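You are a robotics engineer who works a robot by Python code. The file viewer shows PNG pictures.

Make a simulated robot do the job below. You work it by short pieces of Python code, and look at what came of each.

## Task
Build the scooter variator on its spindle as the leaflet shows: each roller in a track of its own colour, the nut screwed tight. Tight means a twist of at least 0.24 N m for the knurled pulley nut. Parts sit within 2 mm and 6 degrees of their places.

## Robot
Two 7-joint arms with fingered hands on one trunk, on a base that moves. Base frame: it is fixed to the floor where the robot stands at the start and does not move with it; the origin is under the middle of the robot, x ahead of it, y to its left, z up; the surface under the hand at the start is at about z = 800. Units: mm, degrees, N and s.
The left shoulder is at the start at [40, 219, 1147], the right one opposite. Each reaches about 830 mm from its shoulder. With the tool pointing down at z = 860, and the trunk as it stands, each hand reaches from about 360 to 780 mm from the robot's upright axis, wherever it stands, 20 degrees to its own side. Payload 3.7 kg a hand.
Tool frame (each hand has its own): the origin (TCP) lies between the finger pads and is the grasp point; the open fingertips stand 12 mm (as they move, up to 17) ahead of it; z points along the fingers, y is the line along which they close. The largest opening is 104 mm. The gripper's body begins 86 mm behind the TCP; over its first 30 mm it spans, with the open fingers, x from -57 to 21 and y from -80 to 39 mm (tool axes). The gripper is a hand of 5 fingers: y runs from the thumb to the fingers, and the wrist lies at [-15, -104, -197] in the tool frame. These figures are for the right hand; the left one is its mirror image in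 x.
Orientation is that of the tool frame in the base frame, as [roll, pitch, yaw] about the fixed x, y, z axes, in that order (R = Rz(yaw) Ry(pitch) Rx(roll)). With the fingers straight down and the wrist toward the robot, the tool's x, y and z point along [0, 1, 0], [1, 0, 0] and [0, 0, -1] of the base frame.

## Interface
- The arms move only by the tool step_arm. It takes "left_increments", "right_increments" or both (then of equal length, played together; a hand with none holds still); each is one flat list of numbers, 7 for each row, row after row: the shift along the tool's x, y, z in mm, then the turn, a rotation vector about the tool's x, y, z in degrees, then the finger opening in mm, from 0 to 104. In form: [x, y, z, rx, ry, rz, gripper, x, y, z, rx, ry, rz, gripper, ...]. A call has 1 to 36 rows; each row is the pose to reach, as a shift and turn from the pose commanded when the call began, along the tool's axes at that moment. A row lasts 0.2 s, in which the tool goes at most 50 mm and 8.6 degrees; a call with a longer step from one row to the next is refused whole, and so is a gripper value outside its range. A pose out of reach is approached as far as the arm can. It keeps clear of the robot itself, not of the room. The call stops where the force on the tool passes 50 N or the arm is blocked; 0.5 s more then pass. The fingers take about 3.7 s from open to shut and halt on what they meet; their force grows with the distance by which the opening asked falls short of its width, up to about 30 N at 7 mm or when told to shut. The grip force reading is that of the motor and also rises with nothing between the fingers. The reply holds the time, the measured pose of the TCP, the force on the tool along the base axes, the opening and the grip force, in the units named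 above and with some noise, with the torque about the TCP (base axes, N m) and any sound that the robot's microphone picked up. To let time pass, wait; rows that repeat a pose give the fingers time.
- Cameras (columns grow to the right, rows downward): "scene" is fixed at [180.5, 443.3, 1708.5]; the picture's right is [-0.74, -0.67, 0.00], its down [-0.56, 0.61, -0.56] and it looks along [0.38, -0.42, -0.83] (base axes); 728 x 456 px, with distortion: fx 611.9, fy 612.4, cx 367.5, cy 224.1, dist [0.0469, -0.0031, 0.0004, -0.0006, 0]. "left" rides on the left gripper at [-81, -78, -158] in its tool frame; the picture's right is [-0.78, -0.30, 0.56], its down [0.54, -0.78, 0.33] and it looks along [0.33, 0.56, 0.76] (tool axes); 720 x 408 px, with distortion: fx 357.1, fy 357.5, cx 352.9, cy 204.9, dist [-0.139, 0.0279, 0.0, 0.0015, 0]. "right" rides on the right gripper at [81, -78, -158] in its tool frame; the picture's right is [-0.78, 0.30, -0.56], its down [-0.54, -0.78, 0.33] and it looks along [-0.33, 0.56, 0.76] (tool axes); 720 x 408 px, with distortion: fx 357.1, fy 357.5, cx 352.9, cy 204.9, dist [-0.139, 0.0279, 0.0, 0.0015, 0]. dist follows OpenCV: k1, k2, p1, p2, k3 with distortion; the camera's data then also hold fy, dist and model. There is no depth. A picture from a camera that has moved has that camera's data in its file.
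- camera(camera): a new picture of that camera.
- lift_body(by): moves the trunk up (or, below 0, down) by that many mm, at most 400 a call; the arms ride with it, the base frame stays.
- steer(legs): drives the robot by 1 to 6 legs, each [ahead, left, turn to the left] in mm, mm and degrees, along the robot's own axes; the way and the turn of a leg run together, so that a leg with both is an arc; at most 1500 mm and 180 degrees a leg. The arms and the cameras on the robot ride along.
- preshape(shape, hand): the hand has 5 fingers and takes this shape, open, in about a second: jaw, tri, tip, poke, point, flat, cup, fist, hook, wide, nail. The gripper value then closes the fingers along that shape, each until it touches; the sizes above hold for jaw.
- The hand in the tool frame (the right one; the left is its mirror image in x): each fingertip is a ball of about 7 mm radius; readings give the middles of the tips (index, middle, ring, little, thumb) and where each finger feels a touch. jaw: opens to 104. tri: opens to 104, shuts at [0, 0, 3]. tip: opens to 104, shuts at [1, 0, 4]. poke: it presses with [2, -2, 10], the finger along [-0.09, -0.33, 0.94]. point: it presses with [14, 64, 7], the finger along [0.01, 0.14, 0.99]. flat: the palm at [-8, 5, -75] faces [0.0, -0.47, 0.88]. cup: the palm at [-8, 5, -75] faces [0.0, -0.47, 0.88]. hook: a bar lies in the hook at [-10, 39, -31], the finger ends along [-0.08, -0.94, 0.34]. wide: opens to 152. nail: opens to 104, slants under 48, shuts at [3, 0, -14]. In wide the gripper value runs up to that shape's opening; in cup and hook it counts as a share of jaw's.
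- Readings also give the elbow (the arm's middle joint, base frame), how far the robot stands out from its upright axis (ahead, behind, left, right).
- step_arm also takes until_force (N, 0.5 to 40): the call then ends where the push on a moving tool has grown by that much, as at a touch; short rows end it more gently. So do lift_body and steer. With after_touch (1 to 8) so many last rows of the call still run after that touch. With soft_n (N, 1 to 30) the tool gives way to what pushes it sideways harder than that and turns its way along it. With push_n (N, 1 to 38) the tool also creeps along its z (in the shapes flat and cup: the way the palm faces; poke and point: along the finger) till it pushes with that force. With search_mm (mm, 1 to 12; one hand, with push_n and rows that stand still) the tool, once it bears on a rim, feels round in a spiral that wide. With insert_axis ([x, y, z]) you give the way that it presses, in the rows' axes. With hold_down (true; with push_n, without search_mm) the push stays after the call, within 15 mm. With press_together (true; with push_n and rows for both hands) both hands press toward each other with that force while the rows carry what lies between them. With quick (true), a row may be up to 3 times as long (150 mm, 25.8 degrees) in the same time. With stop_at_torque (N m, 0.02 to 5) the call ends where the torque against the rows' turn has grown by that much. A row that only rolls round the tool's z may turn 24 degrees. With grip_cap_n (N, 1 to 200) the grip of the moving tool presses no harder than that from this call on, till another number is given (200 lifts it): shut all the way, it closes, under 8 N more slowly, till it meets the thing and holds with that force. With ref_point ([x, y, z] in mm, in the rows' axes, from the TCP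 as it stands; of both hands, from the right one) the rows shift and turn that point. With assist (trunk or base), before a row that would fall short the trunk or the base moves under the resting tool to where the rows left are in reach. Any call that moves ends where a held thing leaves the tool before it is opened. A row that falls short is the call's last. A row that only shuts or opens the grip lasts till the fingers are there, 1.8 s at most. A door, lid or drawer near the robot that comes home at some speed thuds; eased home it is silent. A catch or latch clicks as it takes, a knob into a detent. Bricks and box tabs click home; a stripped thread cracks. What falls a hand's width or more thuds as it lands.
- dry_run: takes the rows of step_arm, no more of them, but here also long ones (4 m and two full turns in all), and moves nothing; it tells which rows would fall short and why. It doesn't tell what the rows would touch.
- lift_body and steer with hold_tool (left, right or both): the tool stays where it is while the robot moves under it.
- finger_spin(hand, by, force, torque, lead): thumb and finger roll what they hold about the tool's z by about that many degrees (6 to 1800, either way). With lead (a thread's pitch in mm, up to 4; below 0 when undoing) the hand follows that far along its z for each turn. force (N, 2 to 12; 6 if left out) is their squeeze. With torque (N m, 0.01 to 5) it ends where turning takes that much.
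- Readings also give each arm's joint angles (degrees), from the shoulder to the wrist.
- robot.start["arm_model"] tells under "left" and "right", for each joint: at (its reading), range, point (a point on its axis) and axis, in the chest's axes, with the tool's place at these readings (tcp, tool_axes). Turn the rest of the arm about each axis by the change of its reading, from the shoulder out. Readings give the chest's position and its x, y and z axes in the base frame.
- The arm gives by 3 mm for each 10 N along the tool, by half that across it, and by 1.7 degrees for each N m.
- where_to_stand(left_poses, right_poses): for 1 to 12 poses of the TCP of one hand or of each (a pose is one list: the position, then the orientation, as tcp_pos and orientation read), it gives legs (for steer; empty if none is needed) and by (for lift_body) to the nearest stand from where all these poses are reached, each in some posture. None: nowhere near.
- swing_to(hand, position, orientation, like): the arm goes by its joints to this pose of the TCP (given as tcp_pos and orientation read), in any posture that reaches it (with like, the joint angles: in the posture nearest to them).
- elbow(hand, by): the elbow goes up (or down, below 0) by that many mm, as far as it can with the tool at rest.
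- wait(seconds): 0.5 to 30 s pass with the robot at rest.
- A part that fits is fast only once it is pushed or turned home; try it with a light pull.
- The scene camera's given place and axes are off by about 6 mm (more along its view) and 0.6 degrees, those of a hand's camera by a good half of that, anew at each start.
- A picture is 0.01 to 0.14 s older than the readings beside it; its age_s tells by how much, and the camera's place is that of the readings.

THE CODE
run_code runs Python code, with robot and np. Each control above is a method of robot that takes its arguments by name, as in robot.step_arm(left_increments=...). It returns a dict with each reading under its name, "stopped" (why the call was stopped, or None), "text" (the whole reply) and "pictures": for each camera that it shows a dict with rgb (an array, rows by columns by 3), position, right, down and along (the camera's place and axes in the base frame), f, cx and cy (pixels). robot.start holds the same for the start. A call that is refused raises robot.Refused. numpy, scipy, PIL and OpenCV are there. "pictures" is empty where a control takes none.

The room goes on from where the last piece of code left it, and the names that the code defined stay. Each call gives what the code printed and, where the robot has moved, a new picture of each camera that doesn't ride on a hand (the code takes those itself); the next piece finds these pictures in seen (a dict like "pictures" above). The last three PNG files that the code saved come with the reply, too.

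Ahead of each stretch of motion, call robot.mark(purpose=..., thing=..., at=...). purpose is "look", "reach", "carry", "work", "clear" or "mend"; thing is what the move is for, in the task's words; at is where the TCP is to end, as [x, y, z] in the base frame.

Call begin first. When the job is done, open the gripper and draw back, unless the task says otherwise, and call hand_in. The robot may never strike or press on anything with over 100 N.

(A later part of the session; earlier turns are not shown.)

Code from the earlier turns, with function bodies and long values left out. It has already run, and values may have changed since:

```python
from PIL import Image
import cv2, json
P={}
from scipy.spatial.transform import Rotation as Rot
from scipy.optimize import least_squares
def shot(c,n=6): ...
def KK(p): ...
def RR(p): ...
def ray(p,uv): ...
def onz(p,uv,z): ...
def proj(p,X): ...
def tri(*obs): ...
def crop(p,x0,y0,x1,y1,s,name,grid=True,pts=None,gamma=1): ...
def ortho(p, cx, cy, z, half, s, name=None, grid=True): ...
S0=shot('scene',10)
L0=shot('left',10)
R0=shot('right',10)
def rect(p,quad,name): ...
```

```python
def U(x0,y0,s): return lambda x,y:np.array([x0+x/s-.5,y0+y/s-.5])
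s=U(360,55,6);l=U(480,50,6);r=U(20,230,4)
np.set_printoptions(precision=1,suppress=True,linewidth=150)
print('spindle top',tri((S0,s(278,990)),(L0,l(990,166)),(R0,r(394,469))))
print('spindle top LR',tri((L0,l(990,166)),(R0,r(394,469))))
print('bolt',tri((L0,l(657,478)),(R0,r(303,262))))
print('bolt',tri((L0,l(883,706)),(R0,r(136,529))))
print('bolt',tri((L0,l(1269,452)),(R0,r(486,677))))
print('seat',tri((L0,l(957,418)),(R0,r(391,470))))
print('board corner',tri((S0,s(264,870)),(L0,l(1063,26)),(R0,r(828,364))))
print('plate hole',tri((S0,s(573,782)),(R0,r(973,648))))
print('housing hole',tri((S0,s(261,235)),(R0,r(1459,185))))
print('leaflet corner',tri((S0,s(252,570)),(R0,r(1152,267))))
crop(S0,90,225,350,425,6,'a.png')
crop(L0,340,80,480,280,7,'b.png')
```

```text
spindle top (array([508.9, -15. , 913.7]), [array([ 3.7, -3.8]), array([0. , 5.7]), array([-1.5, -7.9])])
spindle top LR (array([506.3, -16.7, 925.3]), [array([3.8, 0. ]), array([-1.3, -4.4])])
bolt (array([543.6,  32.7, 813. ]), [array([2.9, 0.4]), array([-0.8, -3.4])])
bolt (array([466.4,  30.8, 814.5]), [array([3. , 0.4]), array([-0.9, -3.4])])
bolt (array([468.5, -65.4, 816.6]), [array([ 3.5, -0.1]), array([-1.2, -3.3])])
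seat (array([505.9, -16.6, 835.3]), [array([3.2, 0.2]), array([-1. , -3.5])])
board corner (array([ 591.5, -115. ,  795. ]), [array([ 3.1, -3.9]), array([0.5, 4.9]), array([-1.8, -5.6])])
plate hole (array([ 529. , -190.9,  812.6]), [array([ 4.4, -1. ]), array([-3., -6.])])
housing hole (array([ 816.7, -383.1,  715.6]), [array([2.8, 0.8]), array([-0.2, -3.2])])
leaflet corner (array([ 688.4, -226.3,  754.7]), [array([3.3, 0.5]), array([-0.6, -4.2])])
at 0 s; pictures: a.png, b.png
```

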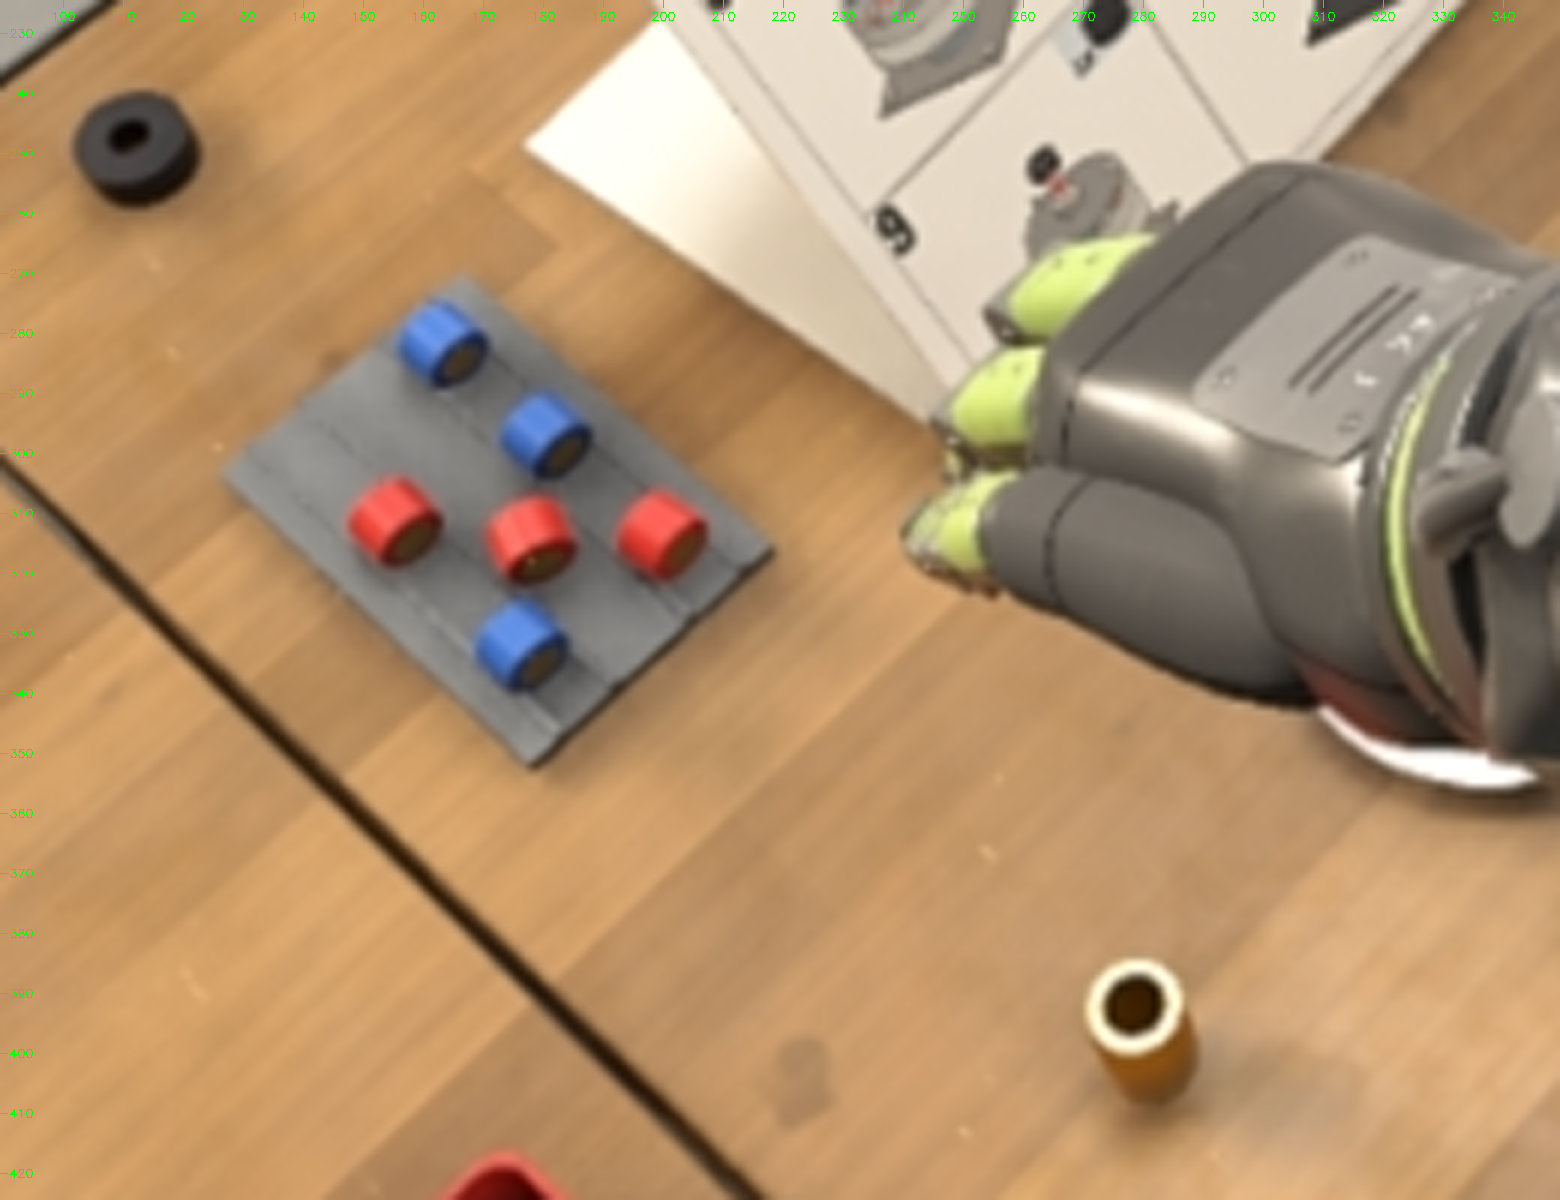

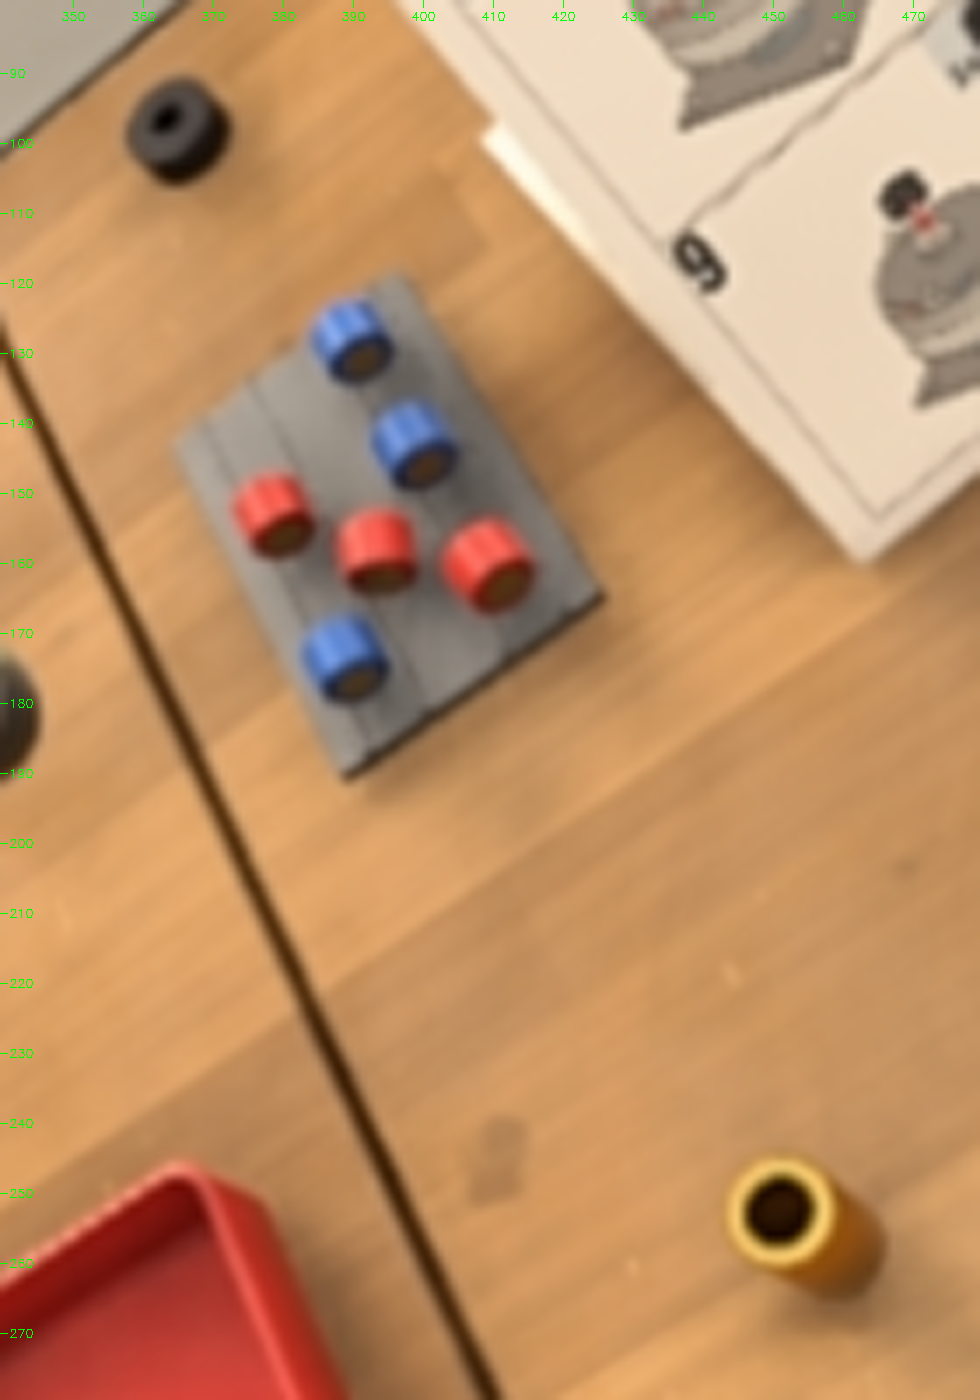

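```python
IM={'S0':('scene',S0),'L0':('left',L0),'R0':('right',R0)}
OBS=[]
def ob(name,**k):
    for im,uv in k.items():
        OBS[:]=[o for o in OBS if not(o[0]==name and o[1]==im)]
        OBS.append((name,im,np.array(uv,float)))
s2=U(90,225,6);l2=U(340,80,7)
ob('sp_top',S0=s(278,990),L0=l(990,166),R0=r(394,469))
ob('b1',L0=l(657,478),R0=r(303,262));ob('b2',L0=l(883,706),R0=r(136,529));ob('b3',L0=l(1269,452),R0=r(486,677));ob('b4',R0=r(618,414))
ob('seat',L0=l(957,418),R0=r(391,470))
ob('board1',S0=s(264,870),L0=l(1063,26),R0=r(828,364))
ob('plate',S0=s(573,782),R0=r(973,648))
ob('hous',S0=s(261,235),R0=r(1459,185))
ob('leafR',S0=s(252,570),R0=r(1152,267))
ob('g1',S0=s(439,861),R0=r(858,537));ob('g2',S0=s(458,882),R0=r(838,566),L0=l(1357,45))
ob('g3',S0=s(532,686),R0=r(1087,563));ob('g4',S0=s(565,683),R0=r(1097,594))
ob('nut',S0=s2(129,134),L0=l2(168,119));ob('sleeve',S0=s2(1135,1005),L0=l2(780,1210))
ob('m1',S0=s2(775,550),L0=l2(606,597));ob('m2',S0=s2(533,768),L0=l2(345,780));ob('m3',S0=s2(221,475),L0=l2(172,440));ob('m4',S0=s2(465,274),L0=l2(398,268))
ob('t_stain',S0=s2(803,1082),L0=l2(498,1160));ob('t_s1',S0=s2(988,852),L0=l2(731,972));ob('t_s2',S0=s2(964,1133),L0=l2(633,1266))
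ob('t_s3',L0=l(351,525),R0=r(195,39));ob('t_c',S0=s(401,622),R0=r(1143,408))
ob('nine',S0=s2(895,230),L0=l2(700,264),R0=U(0,0,5)(129,504))
ob('leafL',L0=l2(862,566),R0=U(0,0,5)(8,790))
ob('foot',S0=s2(524,146),L0=l2(481,140))
CAL={c:np.zeros(6) for c in ['scene','left','right']}
def fix(p,c,cal=None):
    d=(cal or CAL)[c]; Rm=RR(p); u_,_,vt=np.linalg.svd(Rm); Rm=u_@vt
    q=dict(p); q['position']=p['position']+d[:3]@Rm
    Rn=Rot.from_rotvec(np.radians(d[3:])).as_matrix()@Rm
    q['right'],q['down'],q['along']=Rn
    return q
PT={}
EXTRA=[]
def ba(verbose=True):
    global ZT
    names=sorted({o[0] for o in OBS})
    for n in names:
        if n not in PT:
            oo=[(fix(IM[i][1],IM[i][0]),uv) for m,i,uv in OBS if m==n]
            PT[n]=tri(*oo)[0] if len(oo)>1 else onz(*oo[0],805)
    cams=list(CAL); ims=[i for i in IM if any(o[1]==i for o in OBS)]
    G={i:([names.index(o[0]) for o in OBS if o[1]==i],np.array([o[2] for o in OBS if o[1]==i])) for i in ims}
    x0=np.r_[np.concatenate([CAL[c] for c in cams]),800,np.zeros(6*len(ims)),np.concatenate([PT[n] for n in names])]
    k=19+6*len(ims)
    def f(x,det=False):
        cal={c:x[6*i:6*i+6] for i,c in enumerate(cams)}; X=x[k:].reshape(-1,3); pt=dict(zip(names,X)); res=[];D={}
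        for j,i in enumerate(ims):
            c,p=IM[i]; e=x[19+6*j:25+6*j]
            q=fix(p,c,{c:cal[c]+e}); d=proj(q,X[G[i][0]]).reshape(-1,2)-G[i][1]; D[i]=d; res.append(d.ravel()/.35)
            res.append(e/(np.array([.15]*3+[.03]*3)*(0.1 if c=='scene' else 1)))
        for c in cams: res.append(cal[c]/(np.array([4,4,6,.4,.4,.4])*(1 if c=='scene' else .6)))
        res.append([(x[18]-800)/5]); res.append([(pt[n][2]-x[18])/.2 for n in names if n.startswith('t_')])
        res.append([(pt[b][2]-pt['b1'][2])/.1 for b in ['b2','b3','b4']])
        res.append((pt['sp_top'][:2]-pt['seat'][:2])/.1)
        res.append((pt['sp_top'][:2]-(pt['b1']+pt['b3'])[:2]/2)/.1);res.append((pt['sp_top'][:2]-(pt['b2']+pt['b4'])[:2]/2)/.1)
        for g in EXTRA: res.append(g(cal,pt))
        return D if det else np.concatenate(res)
    so=least_squares(f,x0,loss='soft_l1',f_scale=2,x_scale='jac'); x=so.x
    sd=np.sqrt(np.diag(np.linalg.pinv(so.jac.T@so.jac)))
    for i,c in enumerate(cams): CAL[c]=x[6*i:6*i+6]; print(c,np.round(CAL[c],2).tolist(),np.round(sd[6*i:6*i+6],2).tolist())
    ZT=x[18]; print('table',ZT,sd[18])
    for j,n in enumerate(names):
        PT[n]=x[k+3*j:k+3*j+3]
        if verbose is True or (verbose and n in verbose): print(n,PT[n],sd[k+3*j:k+3*j+3])
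    for i,d in f(x,True).items(): print(i,'rms %.2f'%np.sqrt((d**2).mean()),[(names[G[i][0][j]],d[j]) for j in range(len(d)) if np.abs(d[j]).max()>.9])
def C(i): return fix(IM[i][1],IM[i][0])
ba()
```

```text
scene [5.36, -2.3, -0.54, -0.51, -0.18, -0.32] [3.08, 3.05, 4.19, 0.18, 0.17, 0.17]
left [0.6, 0.62, -1.47, 0.03, -0.13, -0.28] [1.9, 1.91, 2.28, 0.17, 0.14, 0.17]
right [-1.13, -2.61, 1.35, -0.24, -0.06, 0.05] [2.12, 2.12, 2.37, 0.16, 0.14, 0.15]
table 799.274457705468 3.8218270627119235
b1 [545.2  32.4 807.6] [2.6 2.2 3.9]
b2 [467.3  30.4 807.6] [2.4 2.1 3.9]
b3 [469.6 -67.5 807.6] [2.4 2.4 3.9]
b4 [547.6 -65.4 807.6] [2.6 2.4 3.9]
board1 [ 589.1 -116.3  803.7] [2.8 2.7 4.2]
foot [814.1 231.6 803.1] [4.4 2.5 4.9]
g1 [ 544.1 -144.5  820.4] [2.7 2.9 4.3]
g2 [ 534.4 -142.5  819.9] [2.7 2.8 4. ]
g3 [ 565.3 -218.1  820.7] [2.9 3.5 4.7]
g4 [ 557.4 -224.4  822.9] [2.9 3.5 4.7]
hous [ 754.4 -309.9  828. ] [5.9 6.8 8.9]
leafL [624.1 209.8 802.7] [2.9 2.3 4.1]
leafR [ 669.7 -206.6  806.5] [3.5 3.6 5.4]
m1 [660.1 267.  801.4] [3.4 2.4 4.6]
m2 [657.7 349.7 802.8] [3.3 2.7 4.5]
m3 [788.9 352.8 805. ] [4.2 2.8 4.7]
m4 [789.6 270.2 806.6] [4.2 2.6 4.8]
nine [668.1 200.5 878.2] [3.  2.2 3.5]
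nut [894.  306.7 812.8] [5.  2.8 4.9]
plate [ 527.5 -187.8  832.4] [2.7 3.1 4.3]
seat [507.4 -17.5 828.5] [2.5 2.3 3.8]
sleeve [482.6 294.  836.3] [2.5 2.3 4.2]
sp_top [507.4 -17.5 920.4] [2.5 2.3 3.2]
t_c [ 623.9 -226.7  799.3] [3.1 3.3 3.8]
t_s1 [553.5 285.6 799.3] [2.6 2.4 3.8]
t_s2 [503.2 337.9 799.3] [2.5 2.5 3.8]
t_s3 [584.9  93.6 799.3] [2.7 2.1 3.8]
t_stain [543.1 356.3 799.3] [2.6 2.6 3.8]
S0 rms 0.13 []
L0 rms 0.14 []
R0 rms 0.08 []
at 0 s; pictures: none, as the robot has not moved
```

```python
print(onz(C('L0'),l(331,840),820), onz(C('L0'),l(347,863),808))
a=ortho(C('L0'),505,145,808,75,5)
b=ortho(C('S0'),754,-310,828,75,5)
c=ortho(C('S0'),527,-188,821,75,5)
d=ortho(C('R0'),527,-188,821,75,5)
Image.fromarray(np.vstack([np.hstack([a,b]),np.hstack([c,d])])).save('a.png')
a=ortho(C('L0'),482.6,294,836,30,10)
b=ortho(C('S0'),894,307,813,30,10)
w=onz(C('S0'),s(690,560),815);print(w)
c=ortho(C('S0'),w[0],w[1],815,30,10)
d=ortho(C('R0'),507,-17,920,30,10)
Image.fromarray(np.vstack([np.hstack([a,b]),np.hstack([c,d])])).save('b.png')
s4=U(140,0,4)
print('leaflet top L',tri((C('S0'),s4(40,647)),(C('L0'),(340.5,14))))
print('leaflet top R',tri((C('S0'),s4(779,30)),(C('R0'),(452,136))))
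Image.fromarray(np.hstack([ortho(C('S0'),650,0,800,450,1),ortho(C('L0'),650,0,800,450,1)])).save('c.png')
```

```text
[505.6 147.1 820. ] [503.3 146.1 808. ]
[ 562.3 -298.7  815. ]
leaflet top L (array([ 774.1,  226.5, 1063. ]), [array([-0.,  0.]), array([ 0. , -0.1])])
leaflet top R (array([ 826.3, -195.7, 1060.2]), [array([ 0.1, -0.3]), array([-0.4,  0. ])])
at 0 s; pictures: a.png, b.png, c.png
```

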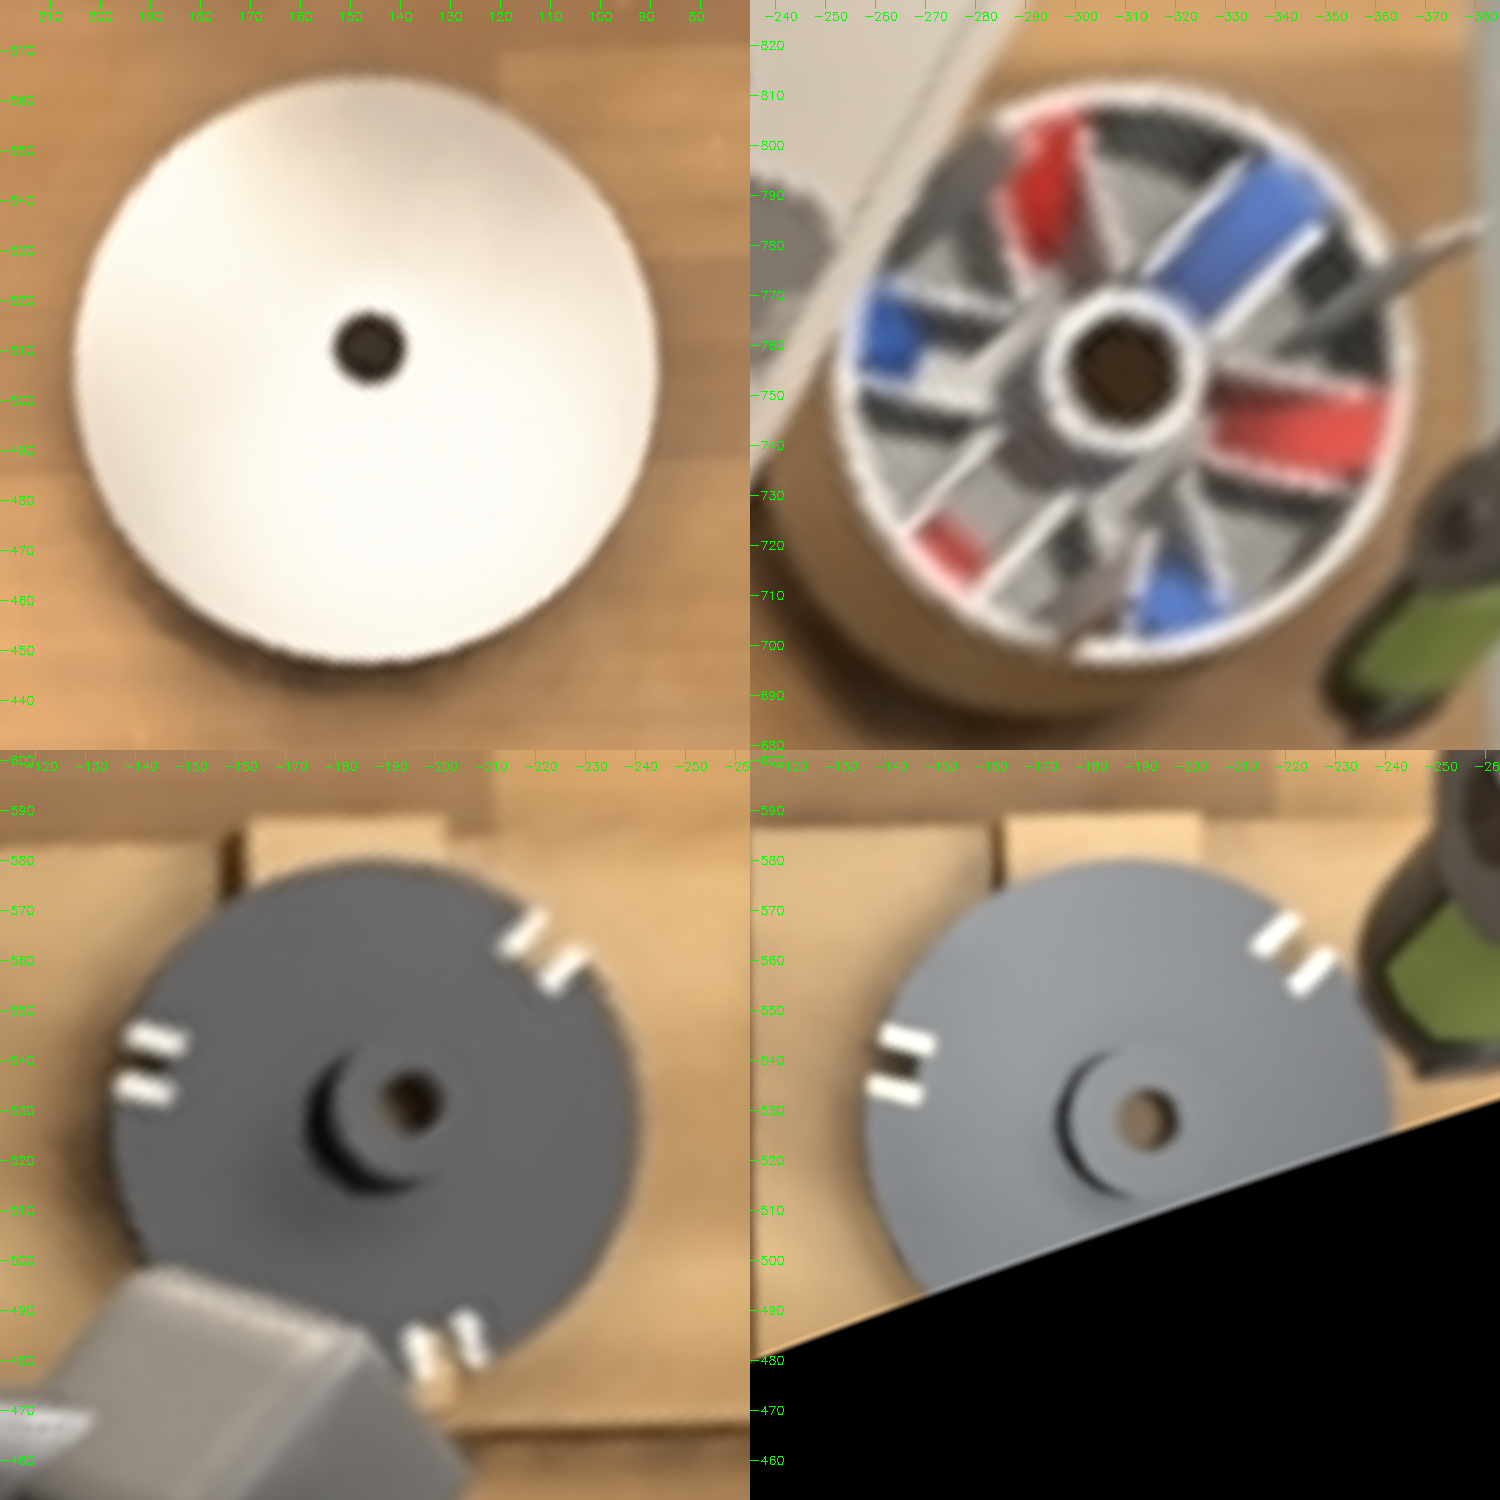

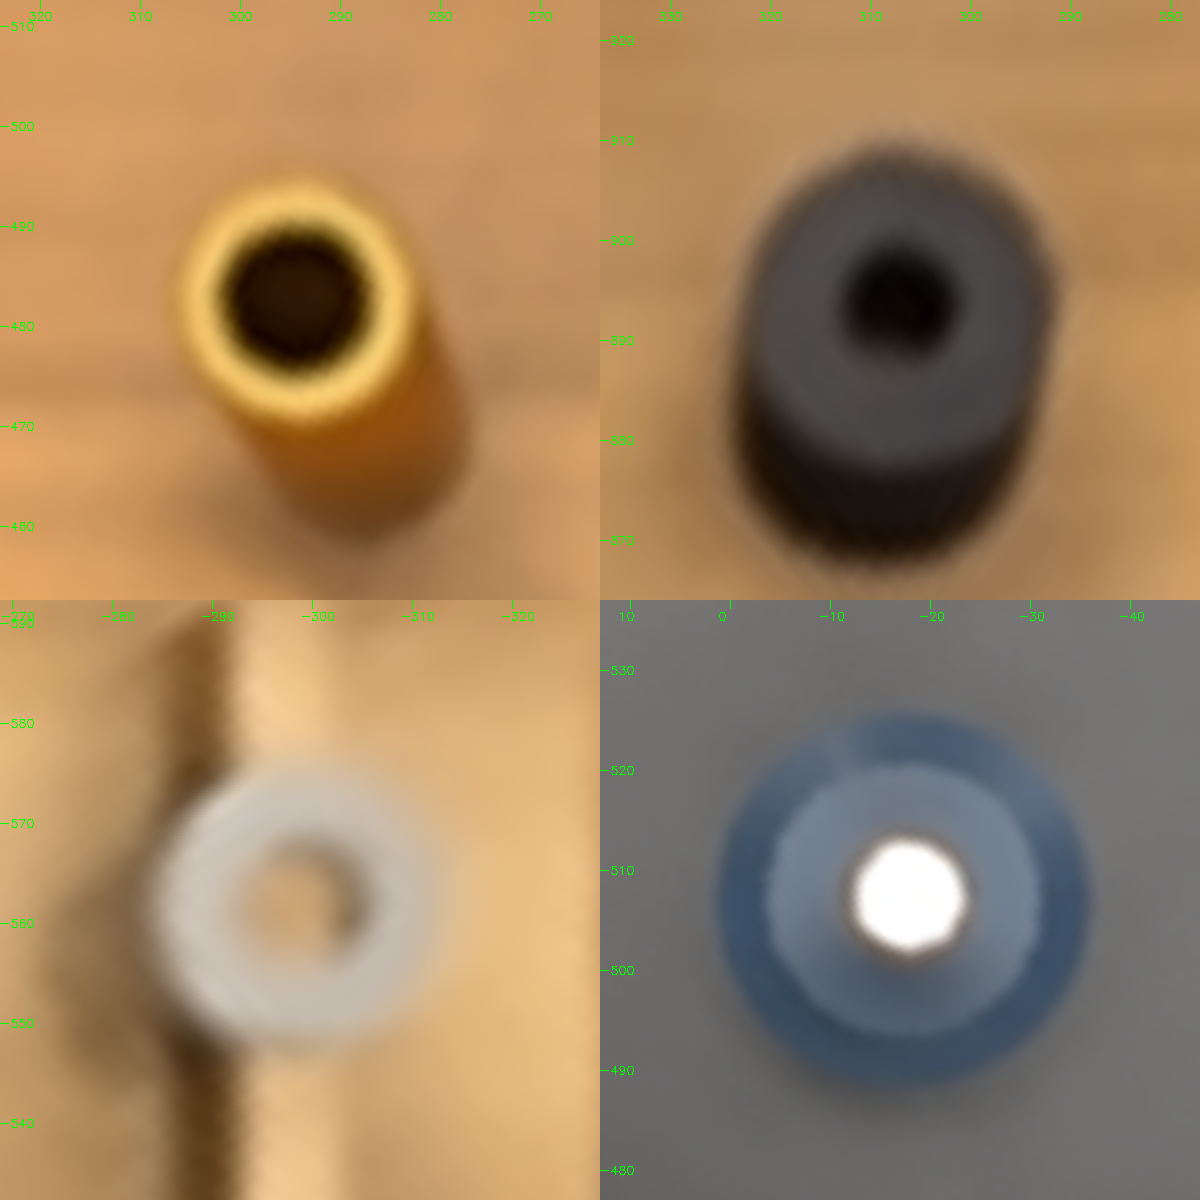

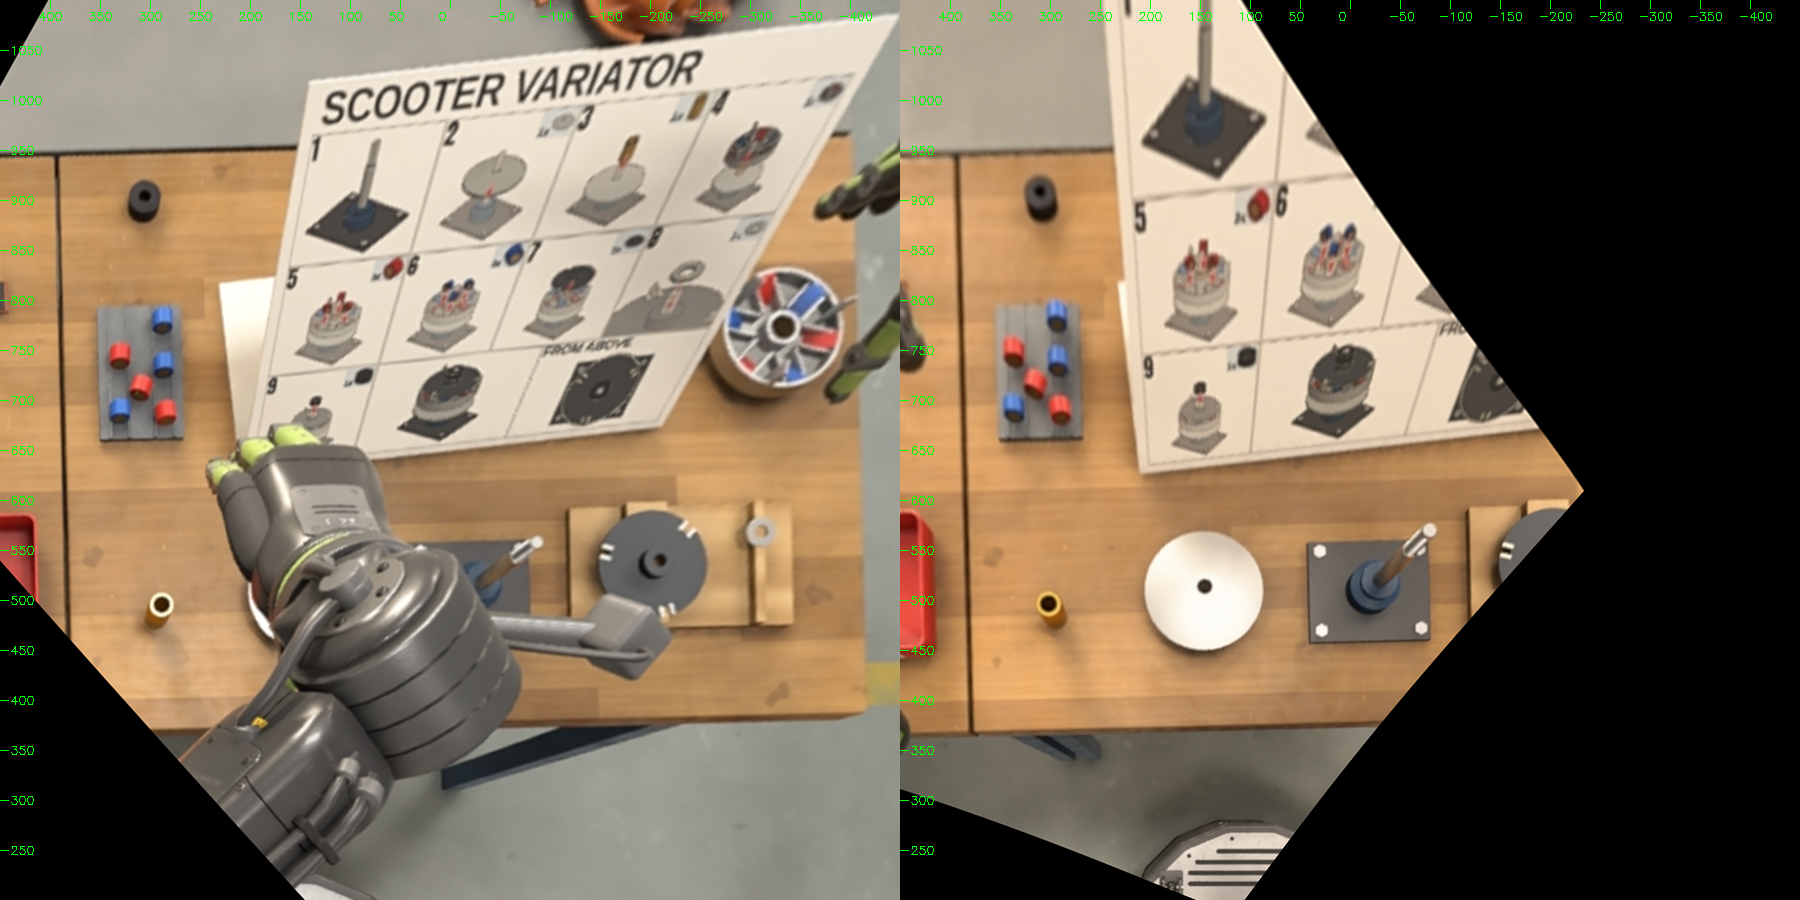

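```python
rs=[robot.camera(camera='left') for _ in range(10)]
print(rs[0].keys())
print(rs[0]['text'])
print(np.std([q['pictures']['left']['position'] for q in rs],0))
def O(yaw): return [180,0,yaw]
def pose(p,yaw): return list(map(float,p))+O(yaw)
for name,Lp,Rp in [
 ('sheave',[pose([505,147,810],70),pose([507,-17,840],60),pose([507,-17,950],60),pose([483,294,825],80)],None),
 ('hous',None,[pose([754,-310,820],90),pose([507,-17,870],110),pose([507,-17,970],110)]),
 ('roll',[pose([775,288,812],90),pose([685,331,812],90),pose([507,-17,870],0),pose([507,-17,870],60),pose([507,-17,870],120)],None),
 ('nut',[pose([894,307,808],90)],None),
 ('nut+sp',[pose([894,307,808],90),pose([507,-17,920],40)],None),
 ]:
    k={}
    if Lp:k['left_poses']=Lp
    if Rp:k['right_poses']=Rp
    print(name,robot.where_to_stand(**k)['text'])
```

```text
dict_keys(['stopped', 'text', 'taken', 'pictures'])
taken
[0. 0. 0.]
sheave legs: []
by: 0.0
hous legs: [[150.0, 0.0, 0.0]]
by: 0.0
roll legs: [[150.0, 0.0, 0.0]]
by: -100.0
nut legs: [[300.0, 0.0, 0.0]]
by: 0.0
nut+sp legs: [[225.0, 75.0, 0.0], [0.0, 0.0, -15.0]]
by: 0.0
at 0 s; pictures: scene
```

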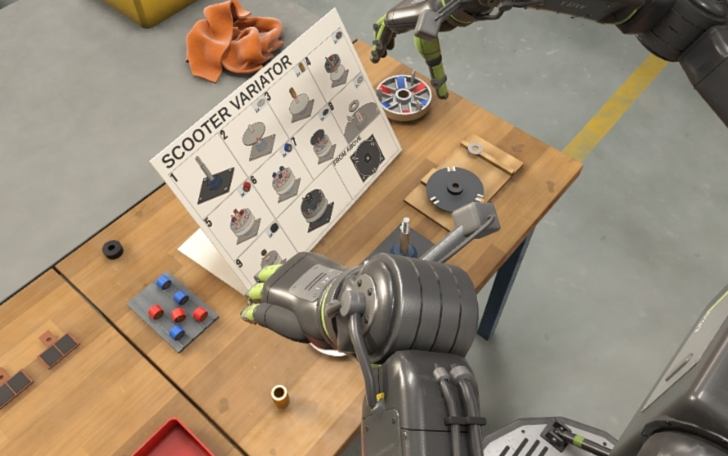

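```python
print(np.std(rs[0]['pictures']['left']['rgb'].astype(float)-rs[1]['pictures']['left']['rgb']))
AM=robot.start['arm_model']
def fk(h,q,full=False):
    m=AM[h]; Rm=np.eye(3); t=np.zeros(3); pts=[]
    for i in range(7):
        a=np.array(m['axis'][i]);a/=np.linalg.norm(a);p=np.array(m['point'][i]); pts.append(Rm@p+t)
        Ri=cv2.Rodrigues(a*np.radians(q[i]-m['at'][i]))[0]
        t=t+Rm@(p-Ri@p); Rm=Rm@Ri
    P_=Rm@np.array(m['tcp'])+t; R_=Rm@np.array(m['tool_axes']).T
    return (P_,R_,np.array(pts)) if full else (P_,R_)
def RY(yaw): return Rot.from_euler('xyz',[180,0,yaw],degrees=True).as_matrix()
def ik(h,p,Rt,base=(0,0,0,0),q0=None):
    B=Rot.from_euler('z',base[2],degrees=True).as_matrix(); ch=np.array([base[0]+3,base[1]+1,1145.7+base[3]])
    pl=B.T@(np.array(p)-ch); Rl=B.T@Rt; rg=np.array(AM[h]['range']); mid=rg.mean(1); hw=(rg[:,1]-rg[:,0])/2
    q0=np.array(AM[h]['at'] if q0 is None else q0,float)
    def f(q):
        P_,R_=fk(h,q); return np.r_[P_-pl,200*cv2.Rodrigues(R_@Rl.T)[0].ravel(),0.5*((q-mid)/hw)**3,0.002*(q-q0)]
    so=least_squares(f,np.clip(q0,rg[:,0]+1,rg[:,1]-1),bounds=(rg[:,0],rg[:,1]),max_nfev=60)
    pts=fk(h,so.x,True)[2]@B.T+ch
    return np.round(np.linalg.norm(so.fun[:6]),1),np.round(so.x),np.round(pts[3])
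for h in ['left','right']:
    pts=np.array(AM[h]['point']); print(h,np.linalg.norm(np.diff(pts,axis=0),axis=1))
for b in [(0,0,0,0),(100,0,0,0),(130,0,0,-60),(200,0,0,0),(220,40,0,-60)]:
    print(b)
    for nm,h,p,y in [('sheave','left',[505,147,810],70),('sp','left',[507,-17,850],60),('sp0','left',[507,-17,880],0),('sp-30','left',[507,-17,880],-30),('sp90','left',[507,-17,880],90),('sp120','left',[507,-17,880],120),('roll','left',[775,288,812],90),('nut','left',[894,307,808],90),('hous','right',[754,-310,820],90),('spR','right',[507,-17,880],120),('spR90','right',[507,-17,880],90)]:
        print('  ',nm,*ik(h,p,RY(y),b))
```

```text
5.30501542035166
left [ 68.5  95.2 223.   95.8 199.1  55. ]
right [ 68.5  95.2 222.9  95.9 199.1  55. ]
(0, 0, 0, 0)
   sheave 25.8 [-66. 147.  30. 110.  30. -25. 101.] [ 296.  383. 1242.]
   sp 99.4 [-66. 147.  46. 115.  43. -24.  85.] [ 297.  380. 1246.]
   sp0 92.1 [-66. 147.  48. 104. 144. -19. -60.] [ 297.  379. 1246.]
   sp-30 117.7 [-66. 147.  50. 101. 153. -32. -94.] [ 297.  379. 1247.]
   sp90 106.4 [-66. 147.  53. 117.  51. -42. 104.] [ 297.  378. 1248.]
   sp120 135.0 [-66. 147.  56. 118.  60. -54. 123.] [ 297.  378. 1249.]
   roll 143.1 [-66. 147.  25.  76.  65. -10.  78.] [ 296.  385. 1241.]
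   nut 236.9 [-66. 147.  26.  70.  60.  -8.  81.] [ 296.  385. 1241.]
   hous 19.4 [  79.   19.  -98.   22.  -90.   36. -172.] [ 341. -305. 1083.]
   spR 0.0 [  87.   29.  -99.  103. -126.   56. -124.] [ 328. -355. 1127.]
   spR90 0.0 [  85.   21.  -98.  103. -134.   79.  -92.] [ 343. -316. 1120.]
(100, 0, 0, 0)
   sheave 37.6 [-64. 147.  15. 127. 164.  37. -37.] [ 392.  387. 1245.]
   sp 79.0 [-66. 147.  47. 127.  36. -33.  95.] [ 397.  380. 1246.]
   sp0 56.3 [-66. 147.  49. 116. 123. -16. -37.] [ 397.  379. 1247.]
   sp-30 79.6 [-66. 147.  50. 111. 147. -30. -84.] [ 397.  379. 1247.]
   sp90 91.9 [-66. 147.  55. 130.  49. -52. 113.] [ 397.  378. 1248.]
   sp120 121.9 [-66. 147.  58. 130.  61. -62. 132.] [ 397.  377. 1249.]
   roll 70.5 [-66. 147.  23.  82.  61. -12.  83.] [ 395.  385. 1240.]
   nut 157.3 [-66. 147.  23.  74.  65.  -8.  78.] [ 395.  385. 1240.]
   hous 0.0 [  72.   42.  -82.   65. -119.   47. -148.] [ 377. -419. 1071.]
   spR 0.0 [  79.   33.  -93.  124. -136.   71. -112.] [ 413. -375. 1094.]
   spR90 0.0 [  83.   22.  -98.  123. -137.   92.  -78.] [ 440. -321. 1109.]
(130, 0, 0, -60)
   sheave 41.5 [-50. 147.   9. 138. 164.  36. -34.] [ 387.  389. 1246.]
   sp 50.9 [-66. 147.  58. 132.  48. -44.  89.] [ 427.  378. 1189.]
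   sp0 25.3 [-66. 147.  60. 117. 116. -27. -23.] [ 427.  377. 1190.]
   sp-30 50.2 [-66. 147.  60. 112. 142. -39. -72.] [ 427.  377. 1190.]
   sp90 72.5 [-66. 147.  67. 134.  59. -63. 110.] [ 426.  376. 1192.]
   sp120 105.1 [-66. 147.  70. 133.  69. -73. 131.] [ 426.  376. 1193.]
   roll 14.5 [-66. 147.  29.  79.  87. -20.  55.] [ 426.  384. 1182.]
   nut 102.4 [-66. 147.  28.  71.  92. -12.  49.] [ 426.  384. 1181.]
   hous 0.0 [  69.   49.  -69.   79. -123.   60. -147.] [ 382. -445. 1013.]
   spR 0.0 [  89.   33.  -91.  132. -127.   77. -107.] [ 448. -375. 1082.]
   spR90 0.0 [ 103.   20. -104.  129. -121.   88.  -67.] [ 469. -308. 1153.]
(200, 0, 0, 0)
   sheave 30.1 [-66. 147.  10. 144. 164.  55. -41.] [ 494.  389. 1238.]
   sp 79.7 [-66. 147.  46. 141.  31. -42. 105.] [ 497.  380. 1246.]
   sp0 39.2 [-66. 147.  50. 130.  84. -15.   6.] [ 497.  379. 1247.]
   sp-30 56.6 [-66. 147.  51. 124. 135. -25. -68.] [ 497.  379. 1247.]
   sp90 96.2 [-66. 147.  56. 144.  48. -59. 122.] [ 497.  378. 1249.]
   sp120 125.2 [-66. 147.  61. 142.  63. -68. 141.] [ 497.  377. 1250.]
   roll 7.4 [-66. 147.  20.  92.  44. -18. 102.] [ 495.  386. 1240.]
   nut 83.1 [-66. 147.  21.  79.  63. -10.  81.] [ 495.  386. 1240.]
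   hous 0.0 [  67.   59.  -82.   95. -131.   51. -131.] [ 408. -481. 1077.]
   spR 0.0 [  86.   28. -105.  142. -143.   81.  -90.] [ 528. -354. 1119.]
   spR90 0.0 [ 101.    9. -115.  138. -128.   91.  -46.] [ 553. -253. 1199.]
(220, 40, 0, -60)
   sheave 66.6 [-57. 147.  12. 144. 164.  40. -35.] [ 496.  428. 1219.]
   sp 85.6 [-66. 147.  61. 144.  45. -47.  99.] [ 517.  417. 1190.]
   sp0 45.2 [-66. 147.  63. 133.  88. -24.  10.] [ 517.  417. 1191.]
   sp-30 61.3 [-66. 147.  63. 127. 130. -29. -53.] [ 517.  417. 1191.]
   sp90 108.3 [-66. 147.  71. 144.  61. -63. 117.] [ 516.  416. 1194.]
   sp120 138.9 [-66. 147.  74. 143.  73. -72. 139.] [ 516.  416. 1195.]
   roll 0.0 [-58. 146.  26. 101.  57. -27.  91.] [ 499.  428. 1212.]
   nut 42.0 [-66. 147.  31.  79.  81. -19.  61.] [ 516.  423. 1182.]
   hous 0.0 [  70.   68.  -78.  101. -122.   55. -139.] [ 393. -465. 1044.]
   spR 26.7 [  65.   31.  -67.  144. -127.  103. -113.] [ 519. -328.  975.]
   spR90 16.2 [  89.   20.  -91.  144. -120.  111.  -61.] [ 567. -267. 1082.]
at 0 s; pictures: none, as the robot has not moved
```

```python
rng=np.random.default_rng(0)
def allik(h,p,Rt,base=(0,0,0,0),n=25):
    rg=np.array(AM[h]['range']); out=[]
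    for i in range(n):
        e,q,el=ik(h,p,Rt,base,rng.uniform(rg[:,0],rg[:,1]))
        if e<1 and not any(np.abs(q-o[1]).max()<25 for o in out): out.append((e,q,el))
    return out
for p,y in [([505,147,930],70),([507,-17,850],60),([507,-17,880],0),([507,-17,880],120)]:
    print(p,y)
    for o in allik('left',p,RY(y)): print('  ',*o)
ST=robot.start
def Rm_(e): return Rot.from_euler('xyz',e,degrees=True).as_matrix()
CMD={h:[np.array(ST[h+'_tcp_pos'],float),Rm_(ST[h+'_orientation']),104.] for h in ['left','right']}
def sync(h,r=None):
    r=r or ST; CMD[h][0]=np.array(r[h+'_tcp_pos'],float); CMD[h][1]=Rm_(r[h+'_orientation'])
def torows(h,poses):
    p0,R0_,_=CMD[h]; out=[]
    for p,Rr,g in poses:
        out+=list(R0_.T@(np.array(p)-p0))+list(np.degrees(Rot.from_matrix(R0_.T@Rr).as_rotvec()))+[g]
    return [float(v) for v in out]
def plan(h,wps,v=40,w=7.5,blend=25,ease=True):
    # wps: (pos, yaw or R or None, grip or None); rounded corners, eased ends
    from scipy.spatial.transform import Slerp
    from scipy.ndimage import gaussian_filter1d
    ps=[CMD[h][0]];Rs=[CMD[h][1]];gs=[CMD[h][2]]
    for p,y,g in wps:
        ps.append(np.array(p,float)); Rs.append(Rs[-1] if y is None else (RY(y) if np.isscalar(y) else y)); gs.append(gs[-1] if g is None else g)
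    ps=np.array(ps); rot=Rot.from_matrix(Rs)
    d=[max(np.linalg.norm(ps[i+1]-ps[i])/v,np.degrees((rot[i].inv()*rot[i+1]).magnitude())/w,1e-3) for i in range(len(ps)-1)]
    T=np.r_[0,np.cumsum(d)]; tt=np.linspace(0,T[-1],600)
    X=np.c_[[np.interp(tt,T,ps[:,k]) for k in range(3)]].T
    if len(wps)>1 and blend>0:
        sg=min(blend/v/2/T[-1]*600,140); Xe=np.r_[2*X[0]-X[:0:-1],X,2*X[-1]-X[-2::-1]]
        X=gaussian_filter1d(Xe,sg,axis=0)[599:1199]
    n=int(np.ceil(T[-1]+(1 if ease and T[-1]>1 else 0)))
    st=np.ones(n)
    if ease and n>2: st[0]=st[-1]=.5
    ts=np.minimum(np.cumsum(st)/st.sum()*T[-1],T[-1]); sl=Slerp(T,rot)
    return [(np.array([np.interp(t,tt,X[:,k]) for k in range(3)]),sl(t).as_matrix(),float(np.interp(t,T,gs))) for t in ts]
def show(h,r=None):
    r=r or ST
    print('t',r['clock'],'stopped:',r['stopped'])
    print(' ',h,'pos',r[h+'_tcp_pos'],'ori',r[h+'_orientation'],'F',r[h+'_ft_force'],'T',r[h+'_ft_torque'],'w',r[h+'_width'],'gf',r[h+'_grasp_force'])
    print('  tips',r[h+'_fingertips'],'q',r[h+'_joint angles'])
    for line in r['text'].split('\n'):
        if line.split(':')[0] not in robot.start: print('  >',line)
def run(h,poses,quiet=False,**kw):
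    global ST
    ST=robot.step_arm(**{h+'_increments':torows(h,poses)},**kw)
    CMD[h]=[np.array(poses[-1][0],float),poses[-1][1],poses[-1][2]]
    if ST['stopped'] or any(k in kw for k in ['push_n','soft_n']): sync(h)
    if not quiet: show(h)
    return ST
def dry(h,poses): print(robot.dry_run(**{h+'_increments':torows(h,poses)})['text'])
dry('left',plan('left',[([505,147,930],70,104),([505,147,812],70,104),([505,147,950],70,104),([507,-17,950],60,104),([507,-17,835],60,104)]))
```

```text
[505, 147, 930] 70
   0.0 [ 127.   35. -143.  113.   66.  -31.   72.] [ 266.  389. 1294.]
   0.0 [ -53.  145.   37.  113. -114.   31. -108.] [ 266.  389. 1294.]
   0.0 [  93.   50.  -98.  113. -119.   59. -128.] [ 262.  447. 1156.]
   0.0 [ 129.   32. -146.  113. -115.   28. -105.] [ 265.  377. 1307.]
   0.0 [ 45.  31. -33. 113.  41. -93.  25.] [248. 375. 962.]
   0.0 [-59. 141.  45. 113.  66. -37.  67.] [ 265.  409. 1267.]
   0.0 [ 106.   47. -114.  113.   64.  -50.   58.] [ 264.  439. 1203.]
   0.0 [  60.   44.  -56.  113. -128.   79. -142.] [ 255.  428. 1039.]
[507, -17, 850] 60
   0.0 [ 69.  23. -81.  98.  44. -66.  48.] [ 322.  323. 1041.]
   0.0 [  99.   17. -120.   98.   55.  -42.   74.] [ 347.  296. 1185.]
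   0.0 [  83.   23. -100.   98. -130.   56. -120.] [ 339.  323. 1108.]
[507, -17, 880] 0
   0.0 [ 59.  14. -52.  77.  78. -80. -42.] [316. 281. 999.]
   0.0 [ 76.  21. -80.  77. -81.  62. 139.] [ 336.  314. 1075.]
   0.0 [  95.   19. -113.   77.  -49.   43.  128.] [ 346.  304. 1169.]
[507, -17, 880] 120
   0.0 [  95.    3. -109.   89. -117.   88.  -60.] [ 358.  217. 1171.]
   0.0 [  33.  -23.  -30.   89.  144.  107. -131.] [212.  87. 913.]
   0.0 [  44.   -9.  -46.   89.  -11. -115.   68.] [268. 157. 933.]
   0.0 [  33.  -23.  -30.   89.  -36. -107.   49.] [212.  87. 913.]
   0.0 [  96.    3. -110.   89.   63.  -87.  120.] [ 358.  216. 1174.]
left hand would fall short: row 11, 12, 18, 19, 20, 21, 22, 23 (row 11: joint 1, 2 at its end (1 is at the shoulder); short by 14.0 mm and 0.0 degrees; another posture of the arm reaches the last pose; with assist the robot looks for a place from which the rows are in reach)
left fingertips at the last pose, as now bent (base frame): [[554.0, -52.0, 833.0], [564.0, -38.0, 832.0], [573.0, -24.0, 836.0], [578.0, -9.0, 855.0], [456.0, 12.0, 834.0]]
at 0 s; pictures: scene
```

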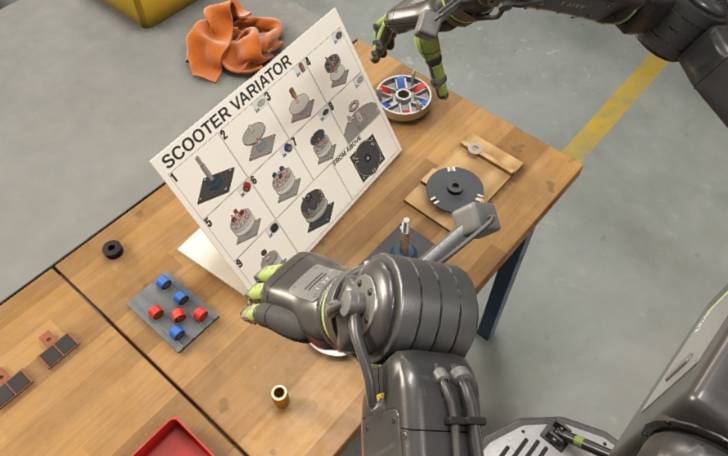

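```python
def ikn(h,p,Rt,q0,base=(0,0,0,0)):
    B=Rot.from_euler('z',base[2],degrees=True).as_matrix(); ch=np.array([base[0]+3,base[1]+1,1145.7+base[3]])
    pl=B.T@(np.array(p)-ch); Rl=B.T@Rt; rg=np.array(AM[h]['range']); q0=np.array(q0,float)
    def f(q):
        P_,R_=fk(h,q); return np.r_[P_-pl,200*cv2.Rodrigues(R_@Rl.T)[0].ravel(),0.02*(q-q0)]
    return least_squares(f,q0,bounds=(rg[:,0],rg[:,1])).x
q1=ikn('left',[505,147,920],RY(75),[75,50,-75,113,55,-70,45]);print(q1)
q0=np.array(AM['left']['at'])
for t in np.linspace(0,1,11):
    P_,R_,pts=fk('left',q0+(q1-q0)*t,True); print(P_+[3,1,1146],R_[:,2],pts[3]+[3,1,1146],pts[5]+[3,1,1146])
```

```text
[ 73.7  47.8 -75.5 113.3  52.6 -72.1  51.6]
[ 373.3  278.2 1175.9] [ 0.  0. -1.] [  60.2  490.5 1311.1] [ 268.2  292.8 1372.9]
[ 384.1  324.7 1159.6] [ 0.  -0.1 -1. ] [  45.   510.1 1274.6] [ 272.3  341.6 1352.7]
[ 393.8  357.8 1132.3] [ 0.  -0.1 -1. ] [  39.4  524.4 1234.9] [ 279.1  379.9 1323.2]
[ 405.3  374.5 1097.5] [ 0.  -0.2 -1. ] [  44.   533.2 1194.7] [ 290.8  404.2 1287.4]
[ 419.9  373.7 1059.5] [ 0.  -0.3 -1. ] [  58.5  536.2 1156.7] [ 308.1  412.5 1249.4]
[ 437.2  356.3 1022.6] [ 0.  -0.3 -1. ] [  81.9  533.4 1123.6] [ 329.9  404.2 1213. ]
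[455.4 324.8 990.1] [-0.  -0.3 -1. ] [ 112.6  524.8 1097.6] [ 353.8  380.  1181.6]
[472.5 283.3 963.8] [-0.  -0.3 -1. ] [ 148.4  510.7 1080.4] [ 376.4  342.4 1157. ]
[486.7 236.6 944. ] [-0.1 -0.2 -1. ] [ 186.8  491.7 1073. ] [ 394.3  295.  1139.3]
[497.3 189.6 929.9] [-0.  -0.1 -1. ] [ 225.2  468.2 1075.8] [ 405.2  242.  1127. ]
[505.  147.  920.3] [-0. -0. -1.] [ 261.   440.9 1088.3] [ 408.   188.5 1117.6]
at 0 s; pictures: none, as the robot has not moved
```

```python
robot.mark(purpose='reach',thing='fixed sheave',at=[505,147,812])
ST=robot.preshape(shape='wide',hand='left'); show('left')
ST=robot.swing_to(hand='left',position=[505,147,900],orientation=[180,0,75],like=[float(v) for v in q1]); show('left')
CMD['left']=[np.array([505,147,900.]),RY(75),152.]
def take(name,c,n=6):
    IM[name]=(c,shot(c,n)); return IM[name][1]
crop(take('L1','left'),0,0,720,408,2,'a.png')
crop(take('S1','scene'),260,200,460,380,6,'b.png')
```

```text
t 0.9 stopped: None
  left pos [372.4, 279.3, 1173.5] ori [-179.9, 0.1, 90.2] F [-0.2, 0.3, -0.9] T [-0.01, 0.02, 0.0] w 150.6 gf 0.0
  tips [[-6.1, 81.4, -12.6], [10.8, 82.8, -12.2], [27.8, 80.1, -13.1], [45.2, 74.1, -33.8], [0.8, -83.8, -14.2]] q [-1.1, 119.0, 36.5, 122.6, 106.6, -73.8, 48.2]
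t 5.3 stopped: None
  left pos [504.5, 146.6, 898.9] ori [-180.0, 0.1, 75.1] F [-0.3, 0.8, -0.1] T [0.04, 0.01, 0.01] w 152.0 gf 0.0
  tips [[-5.6, 82.8, -14.1], [10.7, 83.9, -13.4], [28.2, 83.9, -17.2], [46.1, 78.2, -38.1], [-0.6, -84.7, -14.3]] q [69.8, 47.4, -74.0, 113.2, 49.6, -71.7, 51.5]
at 5 s; pictures: scene, a.png, b.png
```

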